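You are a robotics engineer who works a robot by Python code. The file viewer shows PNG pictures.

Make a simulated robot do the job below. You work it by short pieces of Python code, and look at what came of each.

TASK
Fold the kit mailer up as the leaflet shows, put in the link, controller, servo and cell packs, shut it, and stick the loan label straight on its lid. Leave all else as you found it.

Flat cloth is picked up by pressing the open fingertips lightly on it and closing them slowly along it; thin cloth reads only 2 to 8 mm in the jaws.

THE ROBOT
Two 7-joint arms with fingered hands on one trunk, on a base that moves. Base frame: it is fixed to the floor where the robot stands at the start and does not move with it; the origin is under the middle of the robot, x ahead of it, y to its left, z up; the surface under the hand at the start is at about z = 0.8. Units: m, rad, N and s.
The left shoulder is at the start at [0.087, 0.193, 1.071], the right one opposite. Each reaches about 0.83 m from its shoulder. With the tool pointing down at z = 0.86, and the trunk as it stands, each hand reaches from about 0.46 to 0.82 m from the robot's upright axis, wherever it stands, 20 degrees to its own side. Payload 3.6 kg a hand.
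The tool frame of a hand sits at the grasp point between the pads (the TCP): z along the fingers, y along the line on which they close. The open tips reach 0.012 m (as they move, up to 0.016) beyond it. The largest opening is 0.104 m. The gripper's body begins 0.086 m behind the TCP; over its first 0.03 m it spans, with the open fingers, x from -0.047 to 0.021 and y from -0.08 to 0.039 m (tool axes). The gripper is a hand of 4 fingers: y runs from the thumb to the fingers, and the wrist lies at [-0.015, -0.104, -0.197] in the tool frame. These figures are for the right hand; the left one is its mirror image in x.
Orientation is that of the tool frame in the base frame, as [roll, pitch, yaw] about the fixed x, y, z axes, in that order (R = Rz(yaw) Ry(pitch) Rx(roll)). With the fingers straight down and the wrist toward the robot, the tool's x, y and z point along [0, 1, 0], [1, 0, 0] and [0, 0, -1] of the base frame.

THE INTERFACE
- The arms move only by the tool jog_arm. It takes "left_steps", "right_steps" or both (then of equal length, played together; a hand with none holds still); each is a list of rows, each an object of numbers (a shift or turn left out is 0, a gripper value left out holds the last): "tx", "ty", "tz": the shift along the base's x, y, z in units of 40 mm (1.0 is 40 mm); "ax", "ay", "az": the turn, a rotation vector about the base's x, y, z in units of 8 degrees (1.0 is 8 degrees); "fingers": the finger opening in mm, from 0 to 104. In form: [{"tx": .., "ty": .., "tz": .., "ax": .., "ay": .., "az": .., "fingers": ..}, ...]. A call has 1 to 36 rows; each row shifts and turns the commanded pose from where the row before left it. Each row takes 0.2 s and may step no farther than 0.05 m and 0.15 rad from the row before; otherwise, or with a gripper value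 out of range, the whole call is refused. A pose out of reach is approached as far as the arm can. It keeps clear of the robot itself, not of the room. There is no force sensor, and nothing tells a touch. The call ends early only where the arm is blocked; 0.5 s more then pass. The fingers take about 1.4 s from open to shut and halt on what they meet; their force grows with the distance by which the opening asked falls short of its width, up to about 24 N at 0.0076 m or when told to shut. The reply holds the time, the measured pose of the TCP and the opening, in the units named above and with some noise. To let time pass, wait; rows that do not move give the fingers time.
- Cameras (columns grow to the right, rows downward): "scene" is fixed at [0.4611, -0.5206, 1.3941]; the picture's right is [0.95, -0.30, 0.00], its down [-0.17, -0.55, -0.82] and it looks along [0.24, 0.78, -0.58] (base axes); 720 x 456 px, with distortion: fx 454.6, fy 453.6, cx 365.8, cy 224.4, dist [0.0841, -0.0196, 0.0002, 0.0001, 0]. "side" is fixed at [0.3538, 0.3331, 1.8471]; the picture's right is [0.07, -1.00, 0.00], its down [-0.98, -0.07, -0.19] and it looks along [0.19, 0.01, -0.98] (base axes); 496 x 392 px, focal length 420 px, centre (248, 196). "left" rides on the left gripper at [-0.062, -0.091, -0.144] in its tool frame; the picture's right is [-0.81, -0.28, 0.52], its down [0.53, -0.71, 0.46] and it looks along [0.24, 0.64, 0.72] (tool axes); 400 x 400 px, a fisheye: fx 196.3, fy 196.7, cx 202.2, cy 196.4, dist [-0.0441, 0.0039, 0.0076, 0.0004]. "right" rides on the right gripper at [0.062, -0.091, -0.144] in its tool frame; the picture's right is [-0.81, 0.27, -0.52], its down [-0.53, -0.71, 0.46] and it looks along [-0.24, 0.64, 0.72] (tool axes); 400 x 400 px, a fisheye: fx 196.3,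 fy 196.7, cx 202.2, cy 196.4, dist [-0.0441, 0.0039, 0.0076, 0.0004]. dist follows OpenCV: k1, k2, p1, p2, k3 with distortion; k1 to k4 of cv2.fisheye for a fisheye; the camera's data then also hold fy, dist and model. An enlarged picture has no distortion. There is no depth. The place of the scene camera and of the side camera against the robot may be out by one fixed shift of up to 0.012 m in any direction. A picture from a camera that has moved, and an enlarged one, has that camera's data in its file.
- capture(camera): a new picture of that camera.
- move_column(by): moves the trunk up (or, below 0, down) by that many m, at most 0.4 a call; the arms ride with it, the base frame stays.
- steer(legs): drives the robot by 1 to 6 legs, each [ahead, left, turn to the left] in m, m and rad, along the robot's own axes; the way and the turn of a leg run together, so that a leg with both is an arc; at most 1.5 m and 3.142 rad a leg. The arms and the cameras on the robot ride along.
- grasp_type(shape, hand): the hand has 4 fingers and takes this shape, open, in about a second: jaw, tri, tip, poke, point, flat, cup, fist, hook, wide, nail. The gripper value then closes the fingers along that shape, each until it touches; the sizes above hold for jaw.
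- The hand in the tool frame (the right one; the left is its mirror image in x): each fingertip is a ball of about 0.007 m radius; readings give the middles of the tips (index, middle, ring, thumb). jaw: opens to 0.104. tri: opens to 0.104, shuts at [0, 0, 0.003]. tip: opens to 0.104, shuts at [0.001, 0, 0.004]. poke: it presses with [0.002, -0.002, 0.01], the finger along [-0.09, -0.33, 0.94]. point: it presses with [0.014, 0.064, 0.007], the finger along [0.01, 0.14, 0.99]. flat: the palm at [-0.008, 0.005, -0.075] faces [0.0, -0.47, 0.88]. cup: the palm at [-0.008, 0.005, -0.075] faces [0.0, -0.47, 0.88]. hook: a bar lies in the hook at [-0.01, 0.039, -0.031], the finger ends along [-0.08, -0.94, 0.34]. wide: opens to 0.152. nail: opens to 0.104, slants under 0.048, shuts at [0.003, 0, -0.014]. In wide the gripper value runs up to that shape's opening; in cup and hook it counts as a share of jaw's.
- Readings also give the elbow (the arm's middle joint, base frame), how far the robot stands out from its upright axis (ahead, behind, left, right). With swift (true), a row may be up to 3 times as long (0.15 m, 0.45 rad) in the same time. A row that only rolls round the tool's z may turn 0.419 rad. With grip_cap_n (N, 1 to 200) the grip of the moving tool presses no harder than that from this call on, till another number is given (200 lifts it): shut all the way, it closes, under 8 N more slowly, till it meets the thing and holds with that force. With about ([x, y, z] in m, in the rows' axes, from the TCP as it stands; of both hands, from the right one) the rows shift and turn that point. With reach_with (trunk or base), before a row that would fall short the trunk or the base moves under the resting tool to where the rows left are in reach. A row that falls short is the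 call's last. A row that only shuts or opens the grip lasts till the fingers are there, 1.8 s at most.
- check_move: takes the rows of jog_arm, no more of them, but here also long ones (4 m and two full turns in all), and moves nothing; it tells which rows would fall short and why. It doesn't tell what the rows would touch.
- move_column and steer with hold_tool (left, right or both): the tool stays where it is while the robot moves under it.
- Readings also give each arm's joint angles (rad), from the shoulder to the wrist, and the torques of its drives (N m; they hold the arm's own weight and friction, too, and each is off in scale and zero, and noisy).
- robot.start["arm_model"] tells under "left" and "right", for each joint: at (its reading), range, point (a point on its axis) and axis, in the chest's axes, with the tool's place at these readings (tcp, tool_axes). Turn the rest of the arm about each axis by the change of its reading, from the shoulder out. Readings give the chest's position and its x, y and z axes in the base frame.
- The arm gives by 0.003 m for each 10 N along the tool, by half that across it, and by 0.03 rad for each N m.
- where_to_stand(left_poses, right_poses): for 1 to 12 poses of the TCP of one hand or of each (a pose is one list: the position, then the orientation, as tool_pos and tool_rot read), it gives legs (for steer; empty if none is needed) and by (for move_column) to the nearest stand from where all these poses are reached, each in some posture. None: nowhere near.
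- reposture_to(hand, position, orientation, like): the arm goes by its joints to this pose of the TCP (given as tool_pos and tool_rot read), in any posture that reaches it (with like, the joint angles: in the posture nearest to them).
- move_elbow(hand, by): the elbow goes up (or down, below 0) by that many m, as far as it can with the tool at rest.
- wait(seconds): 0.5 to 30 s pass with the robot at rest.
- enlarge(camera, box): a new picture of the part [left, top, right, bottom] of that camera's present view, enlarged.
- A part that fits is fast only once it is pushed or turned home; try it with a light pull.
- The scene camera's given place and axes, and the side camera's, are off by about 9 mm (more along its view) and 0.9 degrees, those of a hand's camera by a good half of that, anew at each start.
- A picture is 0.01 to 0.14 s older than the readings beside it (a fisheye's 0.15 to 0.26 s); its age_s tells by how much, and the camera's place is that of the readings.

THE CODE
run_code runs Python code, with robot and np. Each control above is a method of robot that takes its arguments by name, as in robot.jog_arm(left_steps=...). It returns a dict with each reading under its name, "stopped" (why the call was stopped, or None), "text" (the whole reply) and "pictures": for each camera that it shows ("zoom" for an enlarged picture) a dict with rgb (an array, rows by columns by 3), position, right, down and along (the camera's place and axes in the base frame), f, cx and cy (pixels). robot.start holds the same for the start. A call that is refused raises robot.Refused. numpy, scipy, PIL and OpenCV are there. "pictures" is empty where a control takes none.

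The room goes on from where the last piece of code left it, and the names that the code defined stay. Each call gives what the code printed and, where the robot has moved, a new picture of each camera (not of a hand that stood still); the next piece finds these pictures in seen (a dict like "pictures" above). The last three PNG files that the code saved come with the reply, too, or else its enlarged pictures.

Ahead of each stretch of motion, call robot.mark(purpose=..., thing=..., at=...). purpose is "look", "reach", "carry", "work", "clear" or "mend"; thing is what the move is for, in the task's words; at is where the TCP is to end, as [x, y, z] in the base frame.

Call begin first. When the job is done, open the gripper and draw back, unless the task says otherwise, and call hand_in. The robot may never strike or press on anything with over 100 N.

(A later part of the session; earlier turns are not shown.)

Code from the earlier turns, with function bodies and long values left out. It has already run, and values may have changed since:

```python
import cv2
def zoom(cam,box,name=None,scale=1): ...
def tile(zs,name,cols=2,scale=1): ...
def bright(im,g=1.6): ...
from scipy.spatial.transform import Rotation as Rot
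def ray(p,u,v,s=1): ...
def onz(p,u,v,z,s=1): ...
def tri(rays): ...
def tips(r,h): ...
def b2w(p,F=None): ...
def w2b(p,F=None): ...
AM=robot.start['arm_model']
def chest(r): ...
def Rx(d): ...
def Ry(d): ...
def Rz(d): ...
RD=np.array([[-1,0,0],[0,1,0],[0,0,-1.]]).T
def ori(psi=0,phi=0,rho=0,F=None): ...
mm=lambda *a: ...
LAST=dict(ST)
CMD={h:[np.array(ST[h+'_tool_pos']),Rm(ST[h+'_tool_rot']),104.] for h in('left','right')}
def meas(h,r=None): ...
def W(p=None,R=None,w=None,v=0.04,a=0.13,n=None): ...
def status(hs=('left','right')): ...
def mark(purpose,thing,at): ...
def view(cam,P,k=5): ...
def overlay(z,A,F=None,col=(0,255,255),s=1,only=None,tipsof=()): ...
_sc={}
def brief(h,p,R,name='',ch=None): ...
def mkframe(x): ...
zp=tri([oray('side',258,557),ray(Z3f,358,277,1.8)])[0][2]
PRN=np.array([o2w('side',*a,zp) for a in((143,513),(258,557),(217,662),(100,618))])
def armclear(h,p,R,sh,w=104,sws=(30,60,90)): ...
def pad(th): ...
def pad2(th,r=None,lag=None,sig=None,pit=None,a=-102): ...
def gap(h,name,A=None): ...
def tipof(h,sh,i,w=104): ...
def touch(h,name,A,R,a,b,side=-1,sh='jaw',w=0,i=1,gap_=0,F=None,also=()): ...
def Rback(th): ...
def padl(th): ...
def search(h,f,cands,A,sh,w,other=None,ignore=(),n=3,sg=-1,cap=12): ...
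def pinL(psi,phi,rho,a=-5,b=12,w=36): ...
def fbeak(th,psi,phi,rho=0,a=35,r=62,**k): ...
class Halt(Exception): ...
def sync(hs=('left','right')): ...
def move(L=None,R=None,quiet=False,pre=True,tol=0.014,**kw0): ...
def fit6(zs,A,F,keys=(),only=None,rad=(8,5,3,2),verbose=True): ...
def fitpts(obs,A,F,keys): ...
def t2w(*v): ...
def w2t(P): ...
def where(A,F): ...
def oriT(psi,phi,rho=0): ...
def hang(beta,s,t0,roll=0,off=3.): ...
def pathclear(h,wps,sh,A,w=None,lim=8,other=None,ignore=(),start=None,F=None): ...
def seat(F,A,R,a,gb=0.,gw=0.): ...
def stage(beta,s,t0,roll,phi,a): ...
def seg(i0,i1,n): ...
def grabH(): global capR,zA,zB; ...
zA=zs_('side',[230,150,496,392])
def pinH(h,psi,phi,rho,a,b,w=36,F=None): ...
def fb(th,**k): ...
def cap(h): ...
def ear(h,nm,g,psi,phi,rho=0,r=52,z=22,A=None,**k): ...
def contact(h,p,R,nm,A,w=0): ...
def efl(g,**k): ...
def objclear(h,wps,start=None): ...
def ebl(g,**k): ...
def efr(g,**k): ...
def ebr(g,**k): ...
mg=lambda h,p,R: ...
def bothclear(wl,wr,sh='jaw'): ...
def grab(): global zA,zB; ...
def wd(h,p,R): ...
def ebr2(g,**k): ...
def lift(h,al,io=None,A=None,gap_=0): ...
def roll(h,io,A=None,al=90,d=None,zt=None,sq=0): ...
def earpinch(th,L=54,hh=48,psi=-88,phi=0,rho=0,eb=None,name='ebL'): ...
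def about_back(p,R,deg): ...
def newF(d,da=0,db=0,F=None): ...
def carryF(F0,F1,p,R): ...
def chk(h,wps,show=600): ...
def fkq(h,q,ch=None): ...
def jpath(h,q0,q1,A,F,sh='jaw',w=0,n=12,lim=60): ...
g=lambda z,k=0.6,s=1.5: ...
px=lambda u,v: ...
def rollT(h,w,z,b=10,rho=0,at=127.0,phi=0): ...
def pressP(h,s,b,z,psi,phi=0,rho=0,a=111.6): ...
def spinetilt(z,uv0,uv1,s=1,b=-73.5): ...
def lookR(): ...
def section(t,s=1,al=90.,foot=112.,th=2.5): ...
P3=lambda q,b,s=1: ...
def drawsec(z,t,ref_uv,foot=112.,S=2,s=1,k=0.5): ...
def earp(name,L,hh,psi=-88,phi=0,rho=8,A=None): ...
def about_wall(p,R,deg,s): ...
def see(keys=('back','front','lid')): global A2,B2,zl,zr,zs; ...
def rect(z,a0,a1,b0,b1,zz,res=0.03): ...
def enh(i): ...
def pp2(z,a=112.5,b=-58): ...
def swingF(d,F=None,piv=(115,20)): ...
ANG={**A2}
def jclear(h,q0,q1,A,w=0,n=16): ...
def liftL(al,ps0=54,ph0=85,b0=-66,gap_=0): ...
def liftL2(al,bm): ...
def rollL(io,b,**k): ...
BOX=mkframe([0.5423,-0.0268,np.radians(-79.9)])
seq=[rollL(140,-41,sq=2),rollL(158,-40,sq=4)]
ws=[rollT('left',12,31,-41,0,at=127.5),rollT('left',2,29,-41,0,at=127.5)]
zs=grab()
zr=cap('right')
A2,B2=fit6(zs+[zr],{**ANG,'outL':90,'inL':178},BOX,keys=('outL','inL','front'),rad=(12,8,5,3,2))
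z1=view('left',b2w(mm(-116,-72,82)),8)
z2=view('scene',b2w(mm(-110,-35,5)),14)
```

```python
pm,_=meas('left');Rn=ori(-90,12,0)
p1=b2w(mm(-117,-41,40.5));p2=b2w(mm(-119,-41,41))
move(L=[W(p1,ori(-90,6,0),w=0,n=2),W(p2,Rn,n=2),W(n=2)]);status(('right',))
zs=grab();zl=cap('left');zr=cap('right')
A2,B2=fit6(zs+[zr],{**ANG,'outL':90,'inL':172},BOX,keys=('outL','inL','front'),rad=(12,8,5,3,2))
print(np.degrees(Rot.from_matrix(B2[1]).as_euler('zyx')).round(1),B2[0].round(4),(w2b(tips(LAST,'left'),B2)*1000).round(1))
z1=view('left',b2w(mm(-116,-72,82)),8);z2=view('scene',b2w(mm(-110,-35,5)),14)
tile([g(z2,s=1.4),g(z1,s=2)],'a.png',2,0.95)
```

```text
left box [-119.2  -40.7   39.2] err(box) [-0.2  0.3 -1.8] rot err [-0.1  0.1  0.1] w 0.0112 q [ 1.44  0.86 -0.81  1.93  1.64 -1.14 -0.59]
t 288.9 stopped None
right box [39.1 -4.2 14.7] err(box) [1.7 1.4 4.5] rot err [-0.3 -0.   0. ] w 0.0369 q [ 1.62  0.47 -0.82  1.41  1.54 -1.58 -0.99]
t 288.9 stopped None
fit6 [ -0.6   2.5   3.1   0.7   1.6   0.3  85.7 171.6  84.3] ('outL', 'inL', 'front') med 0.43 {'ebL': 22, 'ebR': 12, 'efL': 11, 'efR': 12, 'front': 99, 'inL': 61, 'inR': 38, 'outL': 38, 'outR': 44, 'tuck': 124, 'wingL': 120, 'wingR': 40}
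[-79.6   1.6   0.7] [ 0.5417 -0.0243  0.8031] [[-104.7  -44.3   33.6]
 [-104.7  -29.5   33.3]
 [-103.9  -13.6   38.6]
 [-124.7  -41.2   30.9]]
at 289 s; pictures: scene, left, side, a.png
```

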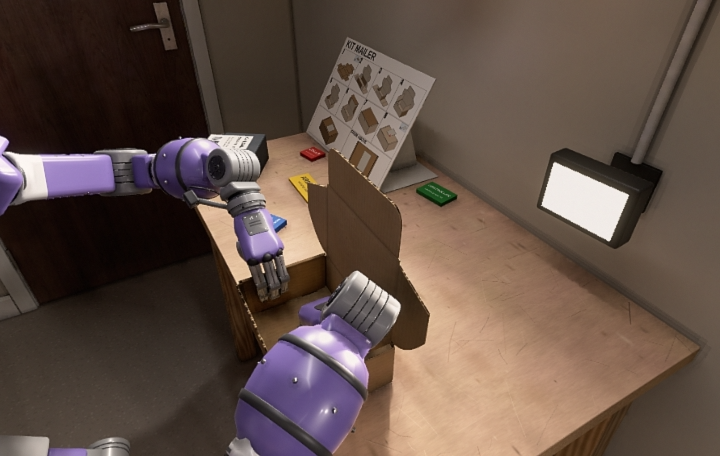

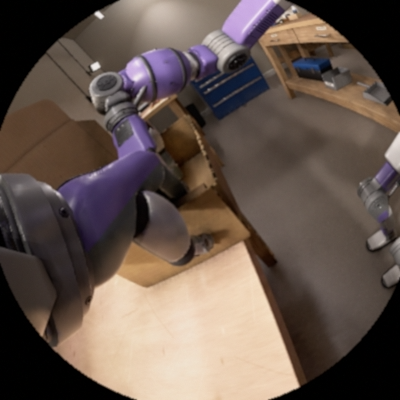

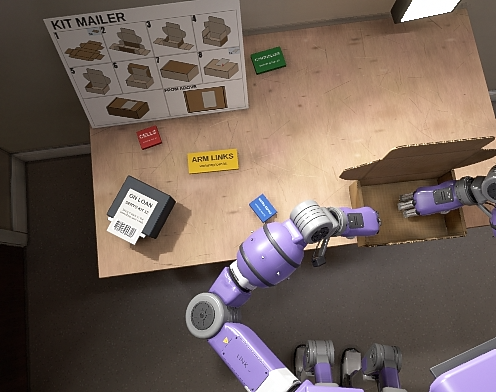

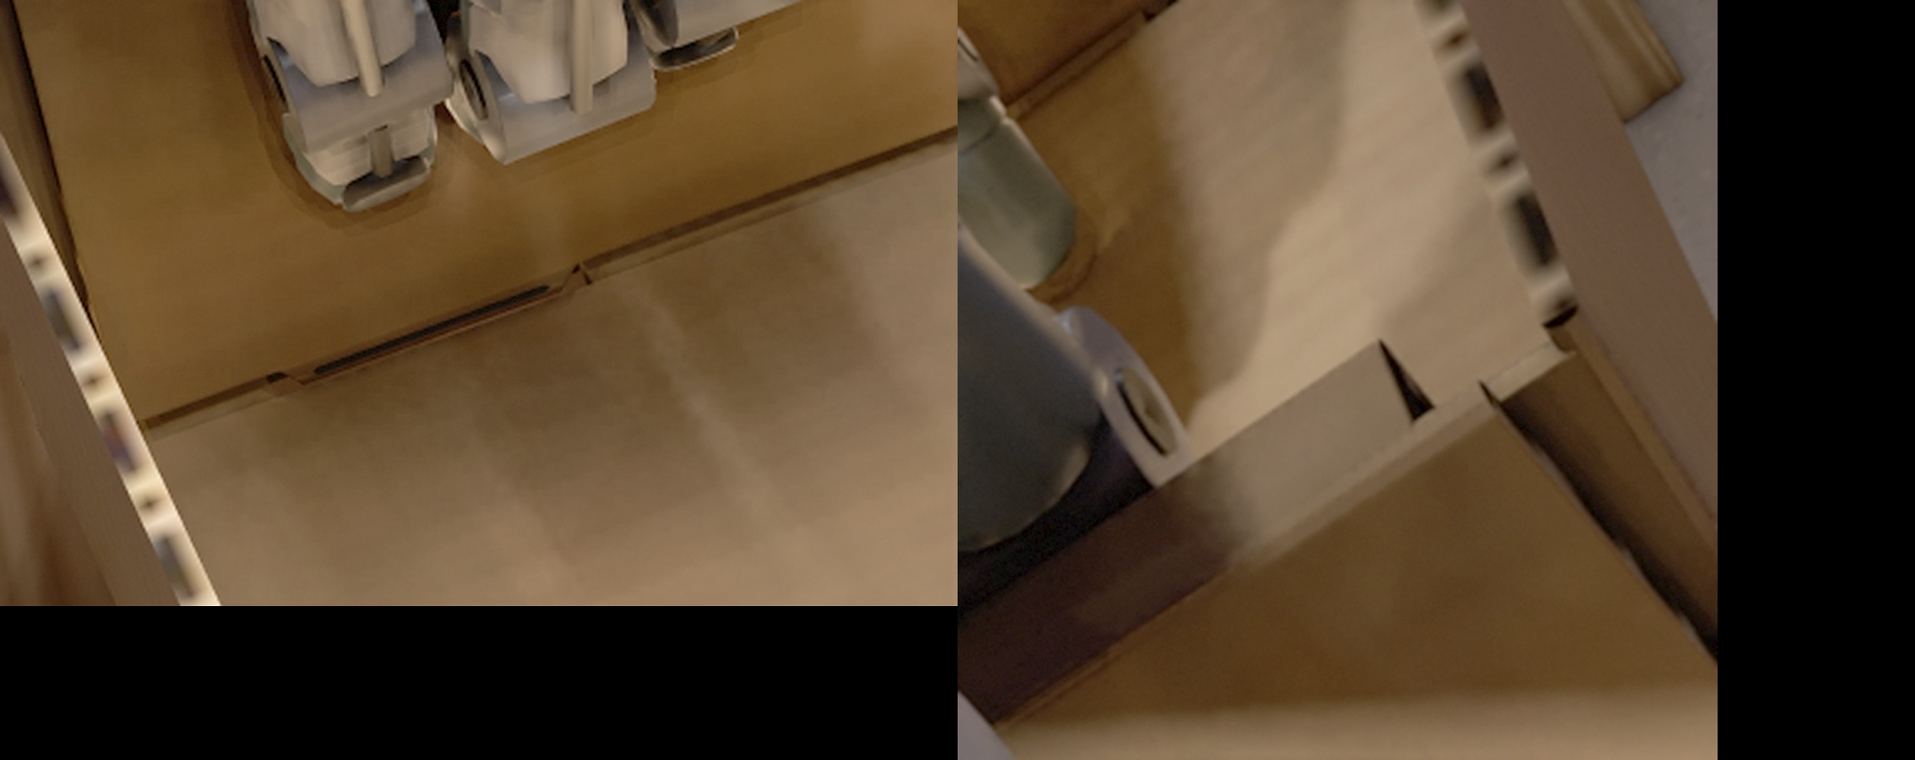

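```python
BOX=mkframe([0.5415,-0.0262,np.radians(-79.7)])
def tabview(cams,b=-40,s=-1):
    ims=[]
    for cam,k in cams:
        z=view(cam,b2w(mm(s*111,b,3)),k);c=w2b(z['position'])*1000;print(cam,'factor',round(abs(s*110-c[0])/(c[2]-2.5),2))
        a0,a1=(-126,-98) if s<0 else (98,126)
        i=enh(rect(z,a0,a1,b-24,b+24,2.5,res=0.05))
        for a in range(a0,a1,2): cv2.line(i,(int((a-a0)/0.05),0),(int((a-a0)/0.05),15),(255,255,0),1);cv2.putText(i,str(abs(a)),(int((a-a0)/0.05)-14,30),0,0.42,(255,255,0),1)
        ims.append(i)
    return ims
ims=tabview([('scene',16),('right',12)]);ims+=tabview([('scene',16)],b=40)
tile(ims,'a.png',3)
```

```text
scene factor 0.97
right factor 1.56
scene factor 0.97
at 289 s; pictures: a.png
```

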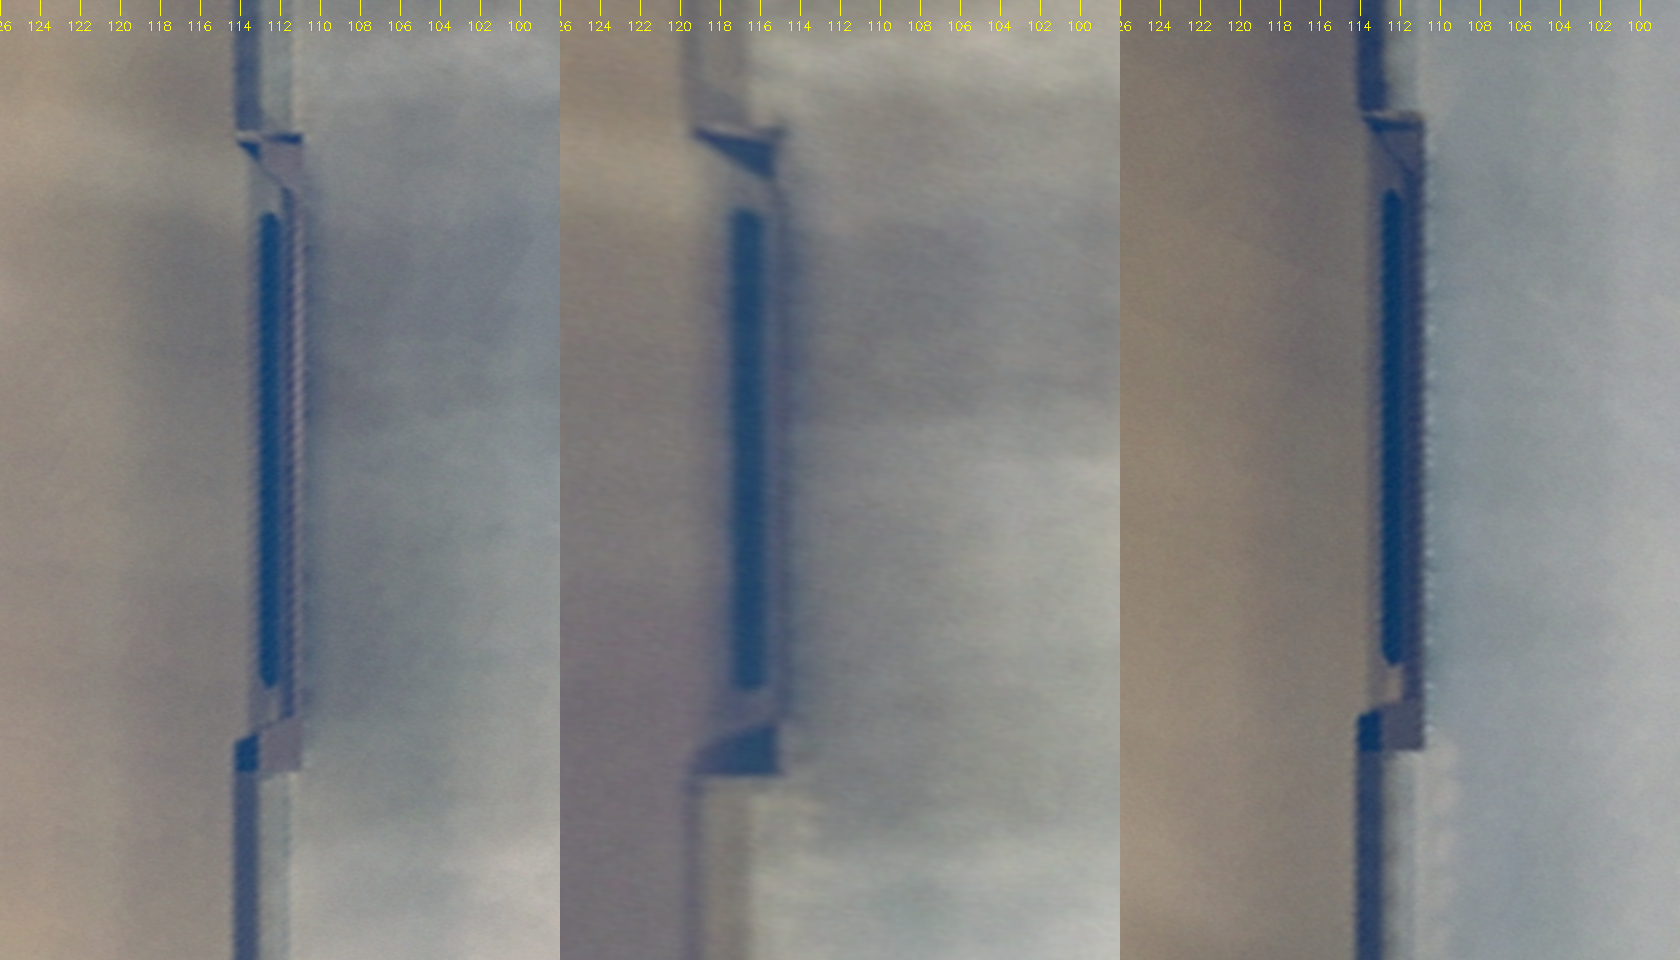

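```python
import inspect
status()
print(ANG, BOX)
```

```text
left box [-118.6  -39.6   39.2] err(box) [-0.2  0.3 -1.8] rot err [-0.1  0.1  0.1] w 0.0112 q [ 1.44  0.86 -0.81  1.93  1.64 -1.14 -0.59]
right box [39.8 -3.7 14.7] err(box) [1.7 1.4 4.5] rot err [-0.3 -0.   0. ] w 0.0369 q [ 1.62  0.47 -0.82  1.41  1.54 -1.58 -0.99]
t 288.9 stopped None
{'back': 90, 'lid': -0.8, 'wingL': np.float64(5.685101082262408), 'wingR': np.float64(0.102425782189928), 'ebL': 90, 'ebR': 90, 'front': 83.5, 'outL': 38, 'tuck': np.float64(0.38614427704920135), 'efL': 90, 'efR': 90, 'outR': 89, 'inR': 180, 'inL': 12} (array([ 0.5415, -0.0262,  0.8   ]), array([[ 0.1788,  0.9839,  0.    ],
       [-0.9839,  0.1788, -0.    ],
       [-0.    ,  0.    ,  1.    ]]))
at 289 s; pictures: none, as the robot has not moved
```

```python
ANG.update(outL=90,inL=180,outR=90,inR=180)
zs=grab();zr=cap('right');zl=cap('left')
before=tabview([('scene',6),('right',6)])
print(CMD['left'][2])
mark('work','kit mailer left wall',CMD['left'][0])
move(L=[W(w=22,n=1)])
robot.wait(seconds=0.6)
after=tabview([('scene',6),('right',6)])
zs=grab();zr=cap('right');zl=cap('left')
tile(before+after,'t.png',cols=4,scale=0.85)
tile([zs[0],zs[1]],'u.png',cols=2,scale=1)
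```

```text
scene factor 0.97
right factor 1.56
0.0
left box [-117.   -39.7   40.8] err(box) [ 1.4  0.2 -0.2] rot err [ 0.1 -0.   0.2] w 0.0227 q [ 1.44  0.86 -0.8   1.94  1.64 -1.14 -0.58]
t 290.4 stopped None
scene factor 0.97
right factor 1.56
at 291 s; pictures: scene, left, side, t.png, u.png
```

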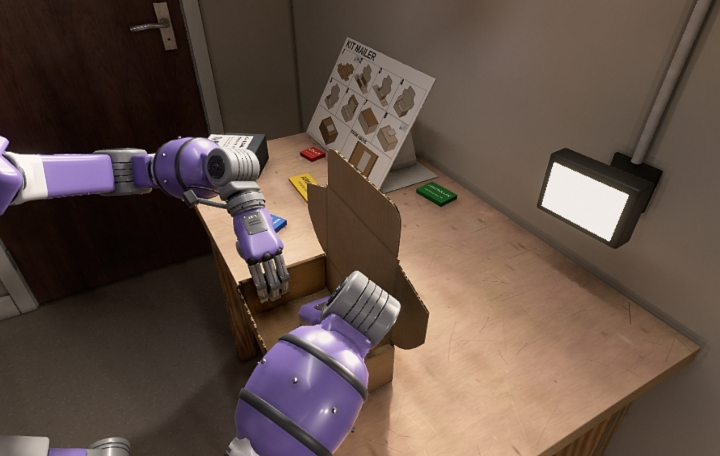

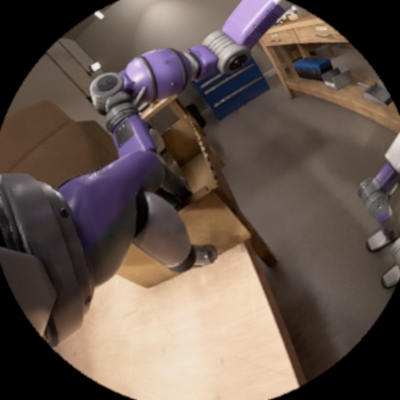

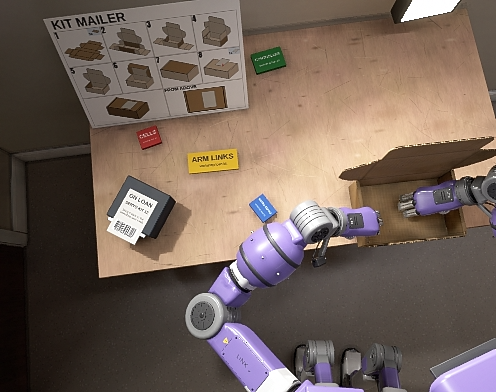

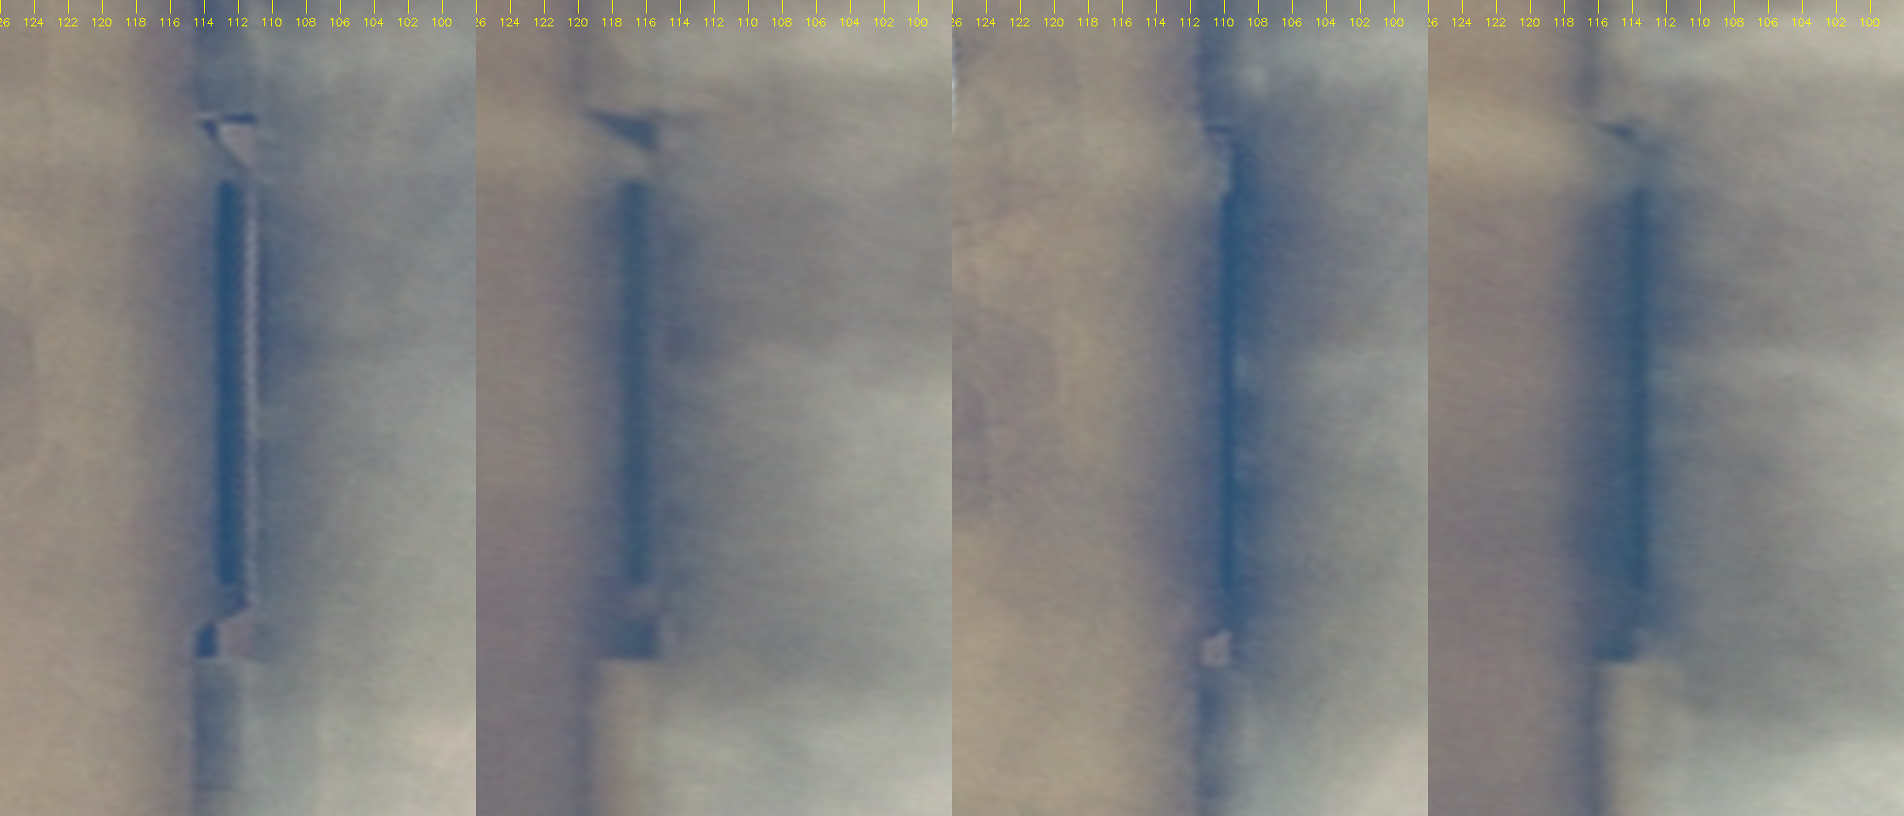

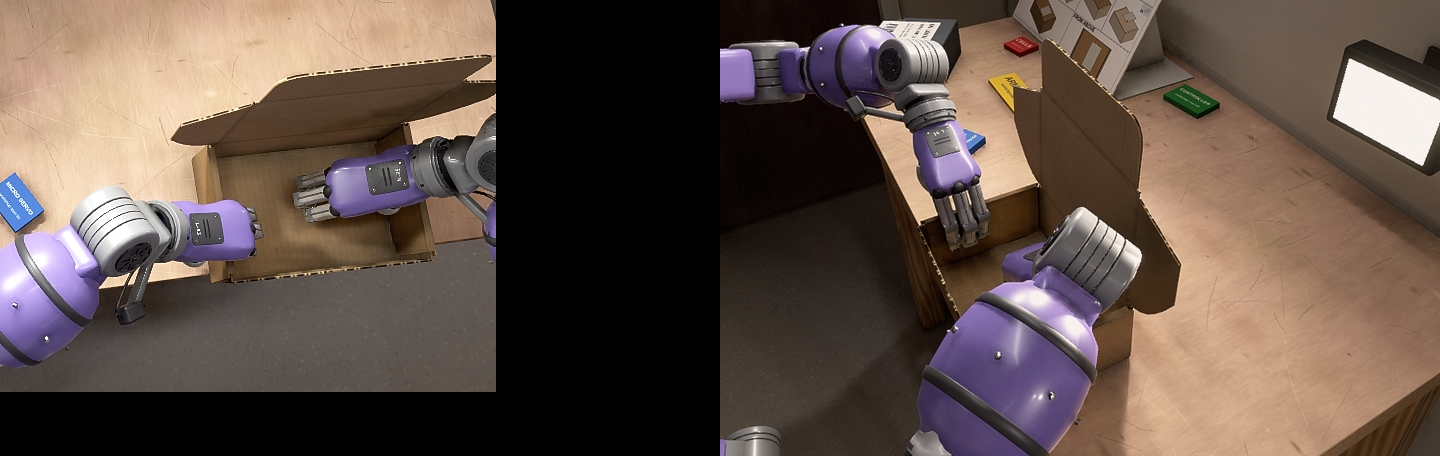

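```python
print((w2b(tips(LAST,'left'))*1000).round(1))
a=view('right',b2w(mm(-111,-20,30)),2.2);b=view('scene',b2w(mm(-111,-10,30)),6);c=view('side',b2w(mm(-111,-10,50)),6);d=view('right',b2w(mm(-111,40,3)),6)
tile([bright(x['rgb']) if 0 else x['rgb'] for x in(a,b,c,d)],'t.png',cols=2,scale=1.3)
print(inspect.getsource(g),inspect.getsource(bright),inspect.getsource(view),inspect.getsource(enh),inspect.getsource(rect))
```

```text
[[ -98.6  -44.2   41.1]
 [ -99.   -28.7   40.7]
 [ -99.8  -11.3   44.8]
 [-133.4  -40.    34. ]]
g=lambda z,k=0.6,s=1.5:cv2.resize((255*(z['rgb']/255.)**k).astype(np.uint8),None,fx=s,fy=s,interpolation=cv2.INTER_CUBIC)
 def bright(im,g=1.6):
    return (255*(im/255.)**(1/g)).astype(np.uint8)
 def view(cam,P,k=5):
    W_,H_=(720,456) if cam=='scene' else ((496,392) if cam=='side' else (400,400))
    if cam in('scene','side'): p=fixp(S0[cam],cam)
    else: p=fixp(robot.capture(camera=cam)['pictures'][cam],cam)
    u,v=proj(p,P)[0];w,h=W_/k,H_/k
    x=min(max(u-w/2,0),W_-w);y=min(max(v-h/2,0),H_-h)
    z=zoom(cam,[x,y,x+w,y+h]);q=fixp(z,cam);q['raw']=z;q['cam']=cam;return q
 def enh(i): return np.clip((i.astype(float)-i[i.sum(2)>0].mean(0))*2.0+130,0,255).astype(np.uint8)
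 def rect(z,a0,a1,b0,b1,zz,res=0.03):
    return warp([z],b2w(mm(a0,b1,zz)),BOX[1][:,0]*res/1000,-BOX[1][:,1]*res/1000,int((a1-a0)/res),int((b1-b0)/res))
at 291 s; pictures: t.png
```

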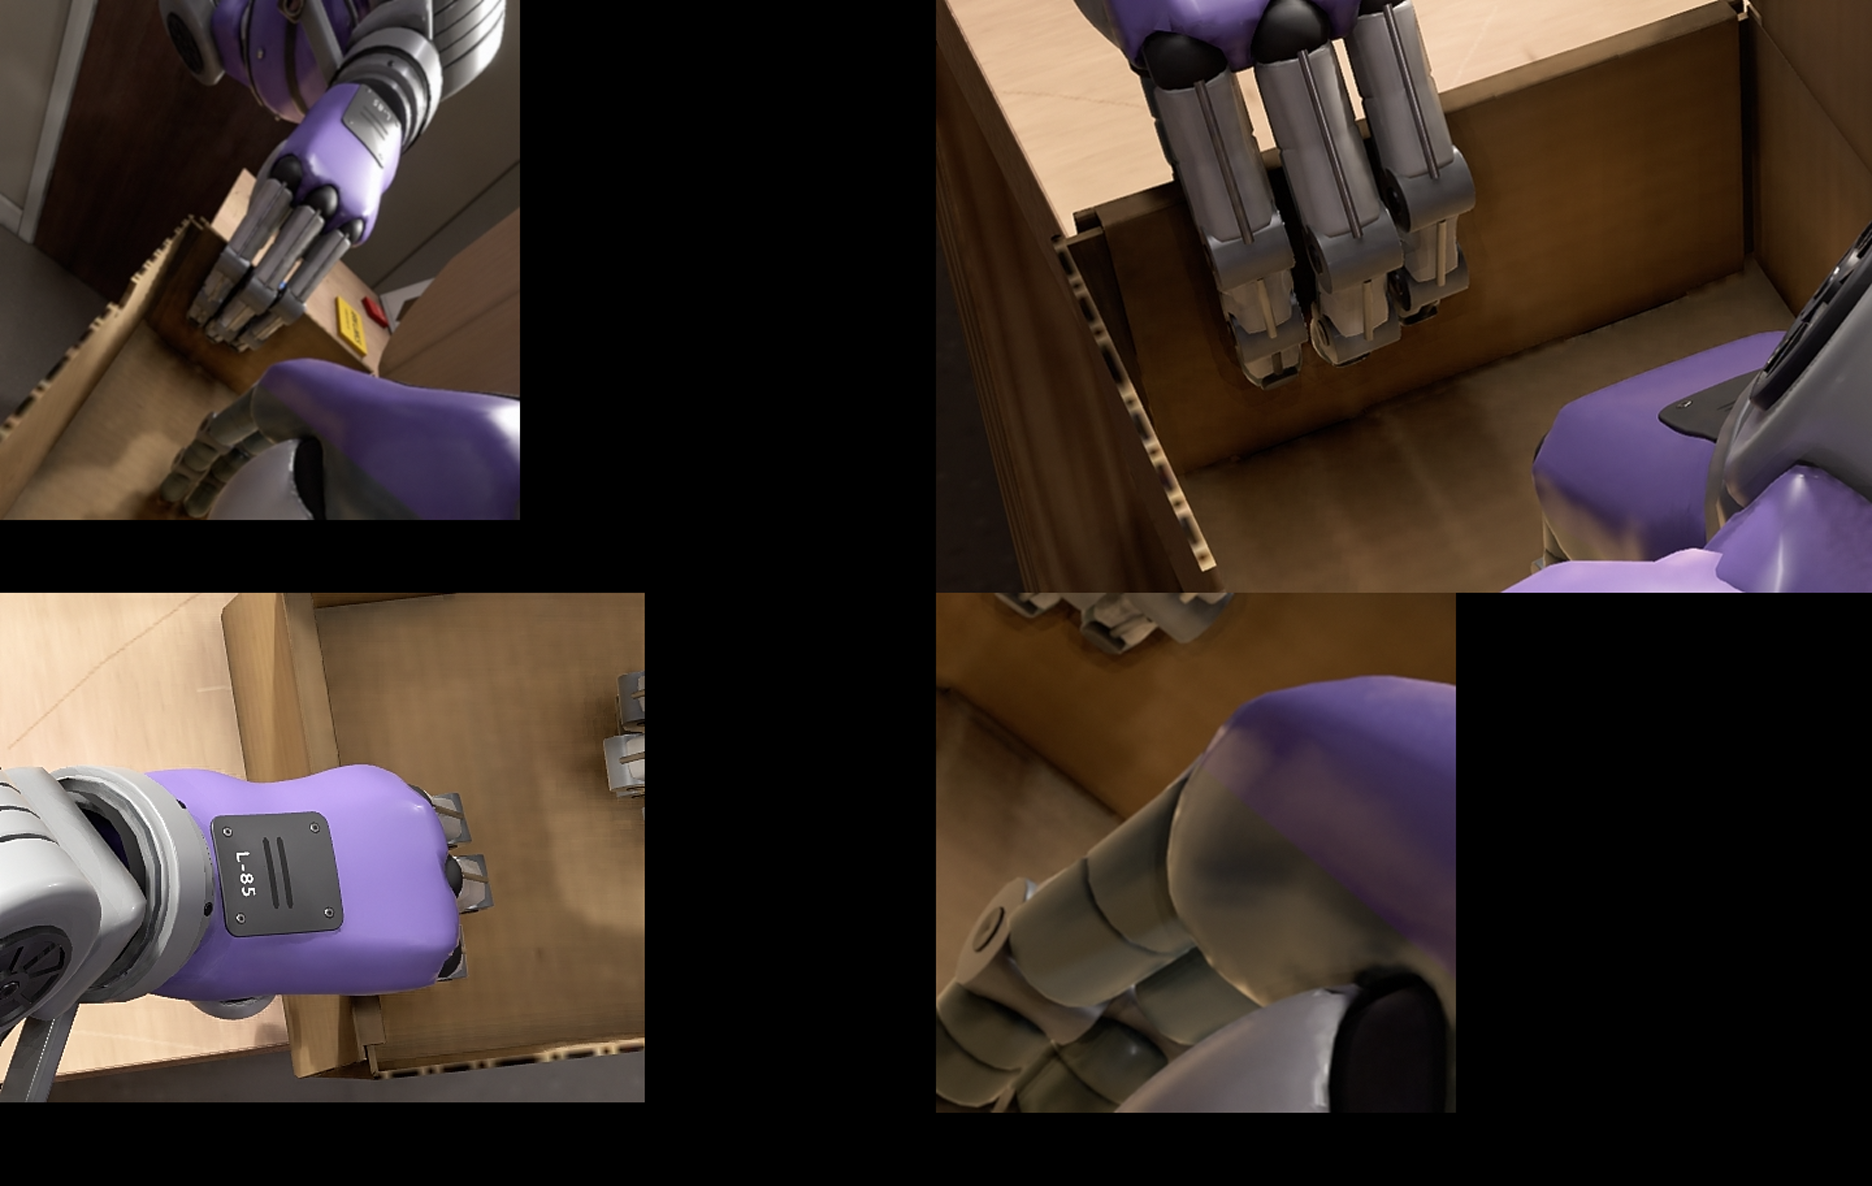

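```python
PK0={'links':(0.64,0.445,0.010),'ctrl':(0.93,0.325,0.018),'servo':(0.524,0.321,0.015),'cells':(0.69,0.62,0.015)}
PZ={k:(view('side',np.array([x,y,0.8+h]),6),view('scene',np.array([x,y,0.8+h]),6)) for k,(x,y,h) in PK0.items()}
tile([z for k in PZ for z in PZ[k]],'t.png',cols=2,scale=0.95)
```

```text
at 291 s; pictures: t.png
```

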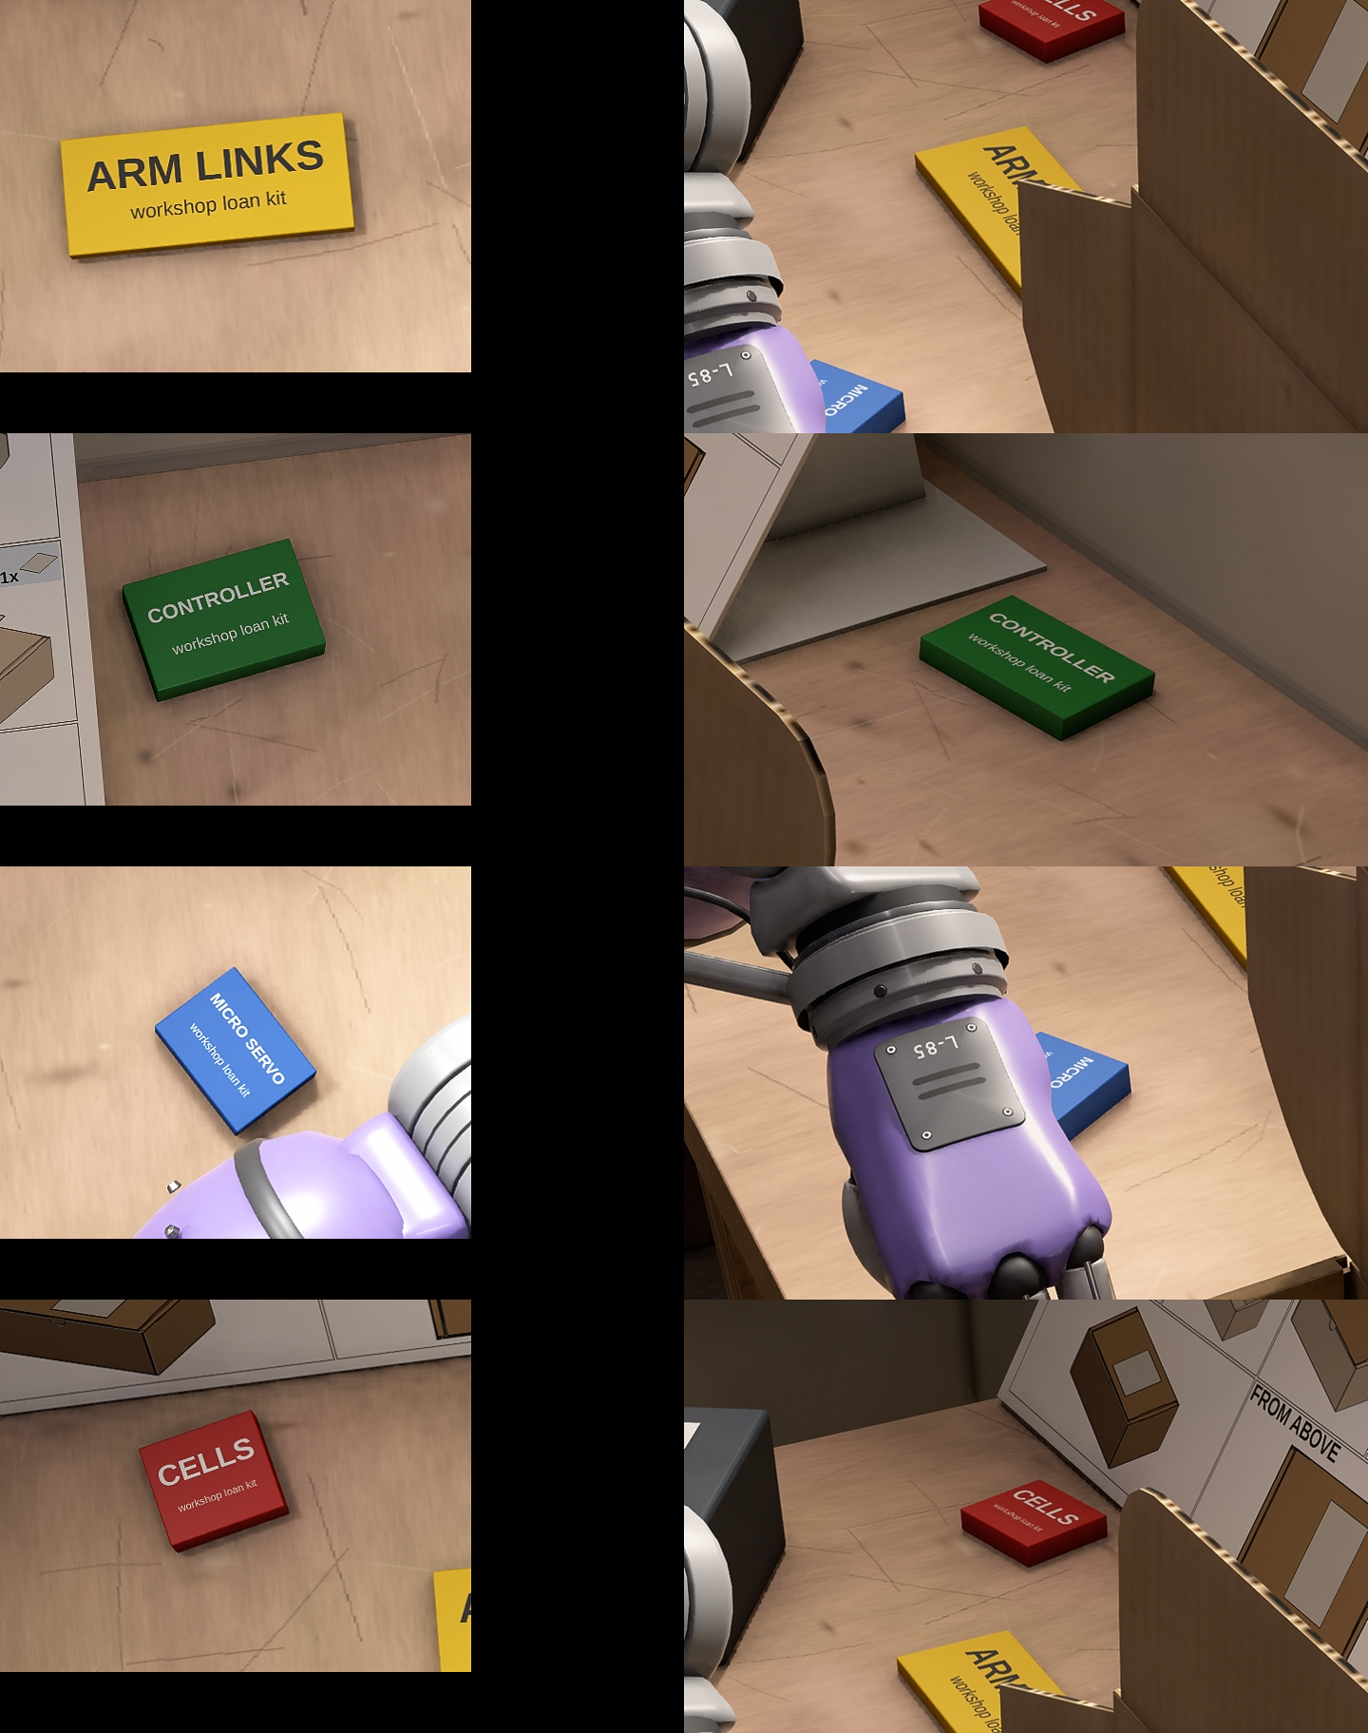

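```python
def px(row,col,u,v): return (u/0.95-720*col,v/0.95-456*row)
cor={'links':([(61,141),(342,113),(354,228),(69,255)],{0:(1026,127),3:(915,153)}),
'ctrl':([(124,585),(289,539),(325,643),(159,690)],{0:(1012,595),1:(1155,672),2:(1062,721),3:(920,640)}),
'servo':([(235,967),(316,1071),(236,1132),(155,1026)],{0:(1130,1066)}),
'cells':([(139,1448),(252,1410),(287,1508),(174,1546)],{0:(1041,1480),1:(1107,1517),2:(1028,1549),3:(962,1511)})}
PK={}
for r_,k in enumerate(cor):
    zs_i,zc=PZ[k];S_,C_=cor[k];zz=[]
    for i,c in C_.items():
        P,e=tri([ray(zs_i,*px(r_,0,*S_[i])),ray(zc,*px(r_,1,*c))]);zz.append(P[2]);print(k,i,P.round(4),e)
    zt=np.mean(zz);Q=np.array([onz(zs_i,*px(r_,0,*s),zt) for s in S_])
    e1=(Q[1]-Q[0]+Q[2]-Q[3])/2;e2=(Q[0]-Q[3]+Q[1]-Q[2])/2
    PK[k]=dict(Q=Q,c=Q.mean(0),L=np.linalg.norm(e1),Wd=np.linalg.norm(e2),yaw=np.degrees(np.arctan2(e1[1],e1[0]))+90,h=zt-0.8)
    print(k,Q.mean(0).round(4),'L,W',round(PK[k]['L']*1000,1),round(PK[k]['Wd']*1000,1),'yaw',round(PK[k]['yaw'],1),round(np.degrees(np.arctan2(e2[1],e2[0])),1))
ims=[zoom('side',b) for b in([150,0,260,87],[145,45,255,132],[60,45,170,132])]
tile(ims,'t.png',cols=3,scale=1.3)
```

```text
links 0 [0.6588 0.5288 0.8065] [0.0002, 0.0002]
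links 3 [0.6054 0.52   0.807 ] [0.0002, 0.0002]
links [0.6426 0.4605 0.8068] L,W 129.6 54.4 yaw 9.5 9.6
ctrl 0 [0.9491 0.3817 0.8118] [0.0002, 0.0002]
ctrl 1 [0.979  0.3036 0.8116] [0.0002, 0.0002]
ctrl 2 [0.9258 0.2835 0.8101] [0.0003, 0.0003]
ctrl 3 [0.896  0.3615 0.8102] [0.0007, 0.0007]
ctrl [0.9378 0.3326 0.8109] L,W 83.4 57.2 yaw 20.6 20.7
servo 0 [0.5643 0.325  0.8125] [0.0005, 0.0005]
servo [0.5269 0.3225 0.8125] L,W 59.2 44.7 yaw -49.1 -49.0
cells 0 [0.7079 0.6696 0.8106] [0.0, 0.0]
cells 1 [0.7296 0.6195 0.8106] [0.0001, 0.0001]
cells 2 [0.6841 0.5983 0.8104] [0.0005, 0.0005]
cells 3 [0.6624 0.6481 0.8104] [0.0003, 0.0003]
cells [0.6958 0.6339 0.8105] L,W 54.4 50.7 yaw 23.4 25.0
at 291 s; pictures: t.png
```

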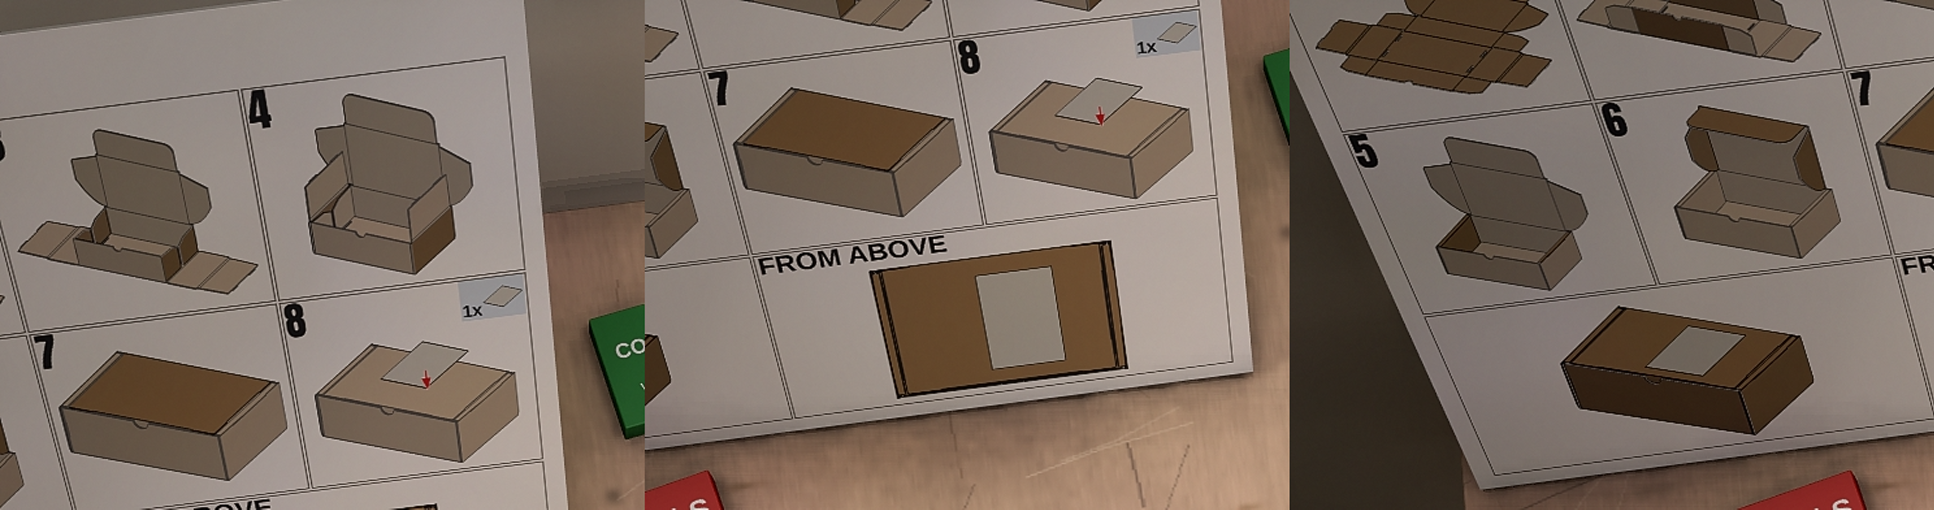

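```python
def oriW(yaw,phi=0,rho=0): return Rz(yaw)@Rz(-90)@Ry(rho)@Rx(phi)@RD
print((oriW(10.3)-ori(0)).round(3).max())
pose6=lambda p,R:[float(v) for v in np.r_[p,Rot.from_matrix(R).as_euler('xyz')]]
PK['links']['h']=0.007;PK['ctrl']['h']=0.0105;PK['servo']['h']=0.0124;PK['cells']['h']=0.0103
gp={k:(np.r_[v['c'][:2],0.812],oriW(v['yaw'])) for k,v in PK.items()}
for ks in(['ctrl'],['cells'],['ctrl','cells'],['ctrl','cells','servo','links']):
    r=robot.where_to_stand(left_poses=[pose6(*gp[k]) for k in ks]);print(ks,r['text'][:200].replace('\n',' | '))
ch0=chest(LAST)
def chs(x,y,th): 
    x0,y0,t0=LAST['robot x, y, heading'];c=chest(LAST);Q=Rz(th-np.degrees(t0));return np.array([x,y,0])+Q@(c[0]-[x0,y0,0]),Q@c[1]
for st in[(0,0,0),(0.2,0,0),(0.21,0.05,0),(0.2,0.03,-10),(0.23,0.03,10)]:
    print(st)
    for k in gp: brief('left',*gp[k],'  '+k,ch=chs(*st))
```

```text
0.0
['ctrl'] legs: [[0.3, 0.0, 0.0]] | by: 0.0
['cells'] legs: [[0.15, 0.15, 0.0]] | by: 0.0
['ctrl', 'cells'] legs: [[0.3, 0.0, 0.0]] | by: 0.0
['ctrl', 'cells', 'servo', 'links'] legs: [[0.3, 0.0, 0.0], [0.0, 0.0, -0.262]] | by: 0.0
(0, 0, 0)
  links wr [0.54 0.46 1.01] | q6+ sw 15..135 best 105 m0.25 [ 2.3  1.1 -1.9  1.2 -1.7  0.7 -2.8] | q6- sw -30..150 best 90 m1.01 [ 2.   1.1 -1.4  1.2  1.3 -0.9  0.3]
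  ctrl wr [0.84 0.31 1.01]
  servo wr [0.47 0.41 1.01] | q6+ sw 15..150 best 120 m0.56 [-0.3  2.   0.5  1.7 -0.7  0.6  2.2] | q6- sw 15..135 best 75 m0.84 [ 1.3  1.2 -0.6  1.7  1.6 -1.1 -0.6]
  cells wr [0.59 0.61 1.01]
(0.2, 0, 0)
  links wr [0.54 0.46 1.01] | q6+ sw 0..150 best 105 m0.50 [ 1.6  1.8 -1.3  2.  -2.   0.7 -2.5] | q6- sw -30..150 best 45 m0.50 [ 0.5  0.8  0.6  2.   0.9 -1.5  0.1]
  ctrl wr [0.84 0.31 1.01] | q6+ sw 30..135 best 105 m0.70 [ 2.2  0.6 -1.9  0.9 -1.9  0.9 -2.3] | q6- sw -30..135 best 75 m0.90 [ 1.9  0.6 -1.2  0.9  0.9 -1.1  0.7]
  servo wr [0.47 0.41 1.01] | q6+ sw 30..150 best 45 m0.19 [ 0.2  0.7  0.7  2.3 -1.7  1.7  2.5] | q6- sw 30..150 best 45 m0.19 [ 0.2  0.7  0.7  2.3  1.5 -1.7 -0.6]
  cells wr [0.59 0.61 1.01] | q6+ sw 0..150 best 150 m0.25 [-0.   2.1 -0.3  1.3 -0.4  0.3  2.8] | q6- sw -30..150 best 90 m1.09 [ 0.9  1.5 -0.3  1.3  1.4 -0.8  0.2]
(0.21, 0.05, 0)
  links wr [0.54 0.46 1.01] | q6+ sw 0..135 best 75 m0.33 [-0.   1.2  0.6  2.2 -2.2  1.2 -2.6] | q6- sw 0..150 best 45 m0.33 [ 0.4  0.8  0.5  2.2  0.8 -1.6  0.3]
  ctrl wr [0.84 0.31 1.01] | q6+ sw 45..135 best 90 m0.72 [ 2.1  0.7 -1.6  1.1 -2.1  1.1 -2.2] | q6- sw -30..135 best 90 m0.91 [ 2.1  0.7 -1.6  1.1  1.  -1.1  1. ]
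  servo wr [0.47 0.41 1.01] | q6+ sw 30..150 best 30 m0.03 [ 0.4  0.5  0.7  2.5 -1.8  1.9  2.6] | q6- sw 30..150 best 30 m0.03 [ 0.4  0.5  0.7  2.5  1.3 -1.9 -0.5]
  cells wr [0.59 0.61 1.01] | q6+ sw 0..150 best 120 m0.39 [ 0.4  1.8 -0.3  1.5 -1.6  0.5 -2.6] | q6- sw -30..150 best 90 m0.99 [ 0.1  1.5  0.5  1.5  1.2 -0.9  0.4]
(0.2, 0.03, -10)
  links wr [0.54 0.46 1.01] | q6+ sw 0..135 best 90 m0.38 [ 2.4  2.1 -1.9  2.1 -2.   0.9 -2.6] | q6- sw 0..150 best 45 m0.38 [ 0.2  0.7  0.9  2.1  0.9 -1.5  0.1]
  ctrl wr [0.84 0.31 1.01] | q6+ sw -30..150 best 90 m0.72 [ 2.   1.  -1.5  1.2 -2.1  1.  -2.2] | q6- sw -30..150 best 90 m0.96 [ 2.   1.  -1.5  1.2  1.  -1.   0.9]
  servo wr [0.47 0.41 1.01] | q6+ sw 30..150 best 45 m0.08 [ 0.   0.5  1.   2.4 -1.7  1.7  2.5] | q6- sw 30..150 best 45 m0.08 [ 0.   0.5  1.   2.4  1.5 -1.7 -0.6]
  cells wr [0.59 0.61 1.01] | q6+ sw 0..150 best 150 m0.21 [ 0.5  2.  -0.9  1.4 -0.4  0.2  2.8] | q6- sw -30..150 best 75 m0.97 [-0.2  1.2  0.9  1.4  1.2 -1.   0.2]
(0.23, 0.03, 10)
  links wr [0.54 0.46 1.01] | q6+ sw 0..150 best 75 m0.39 [ 0.6  1.3  0.   2.1 -2.2  1.2 -2.6] | q6- sw -30..150 best 45 m0.39 [ 0.7  0.8  0.2  2.1  0.8 -1.5  0.3]
  ctrl wr [0.84 0.31 1.01] | q6+ sw 45..135 best 90 m0.74 [ 2.1  0.4 -1.6  1.  -2.1  1.  -2.3] | q6- sw -30..135 best 90 m0.83 [ 2.1  0.4 -1.6  1.   1.  -1.   0.9]
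  servo wr [0.47 0.41 1.01] | q6+ sw 30..150 best 30 m0.08 [ 0.5  0.5  0.4  2.4 -1.8  1.9  2.6] | q6- sw 30..150 best 30 m0.08 [ 0.5  0.5  0.4  2.4  1.3 -1.9 -0.5]
  cells wr [0.59 0.61 1.01] | q6+ sw 15..135 best 120 m0.32 [-0.2  1.9  0.4  1.4 -1.6  0.5 -2.7] | q6- sw -30..150 best 90 m1.07 [ 1.7  1.4 -1.2  1.4  1.3 -0.9  0.4]
at 291 s; pictures: scene, side
```

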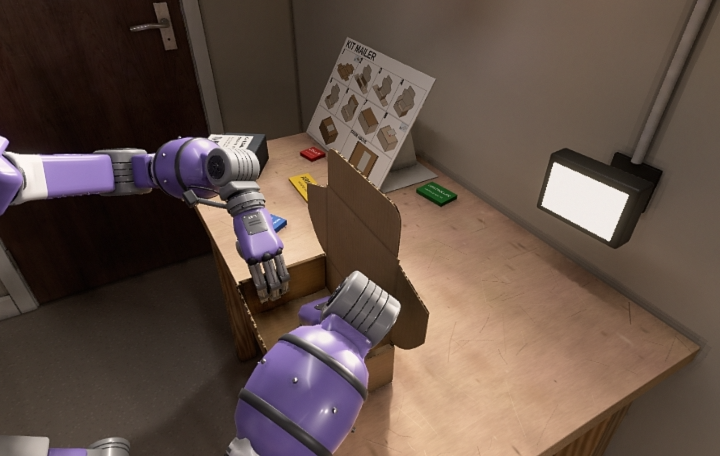

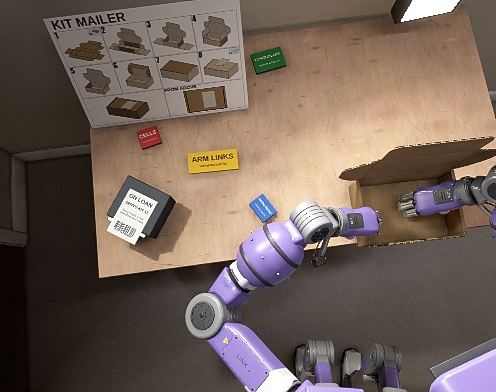

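```python
c=np.array([0.47,0.635,0.87])
LZ=[view('side',c,5),view('scene',c,6)]
tile(LZ,'t.png',cols=2,scale=1.35)
print(np.array(AM['left']['range']).round(2).tolist(),_sc[('d','left')].max(),_sc[('d','left')].min())
print(PRN,zp)
```

```text
[[-1.15, 2.97], [-0.4, 2.57], [-2.57, 2.57], [0.03, 2.51], [-2.86, 2.86], [-2.01, 2.01], [-3.0, 3.0]] 0.6020078091558794 0.2420197959641267
[[0.5733 0.6548 0.8735]
 [0.5307 0.5455 0.8735]
 [0.4312 0.5851 0.8735]
 [0.4738 0.6964 0.8735]] 0.8735119626542871
at 291 s; pictures: t.png
```

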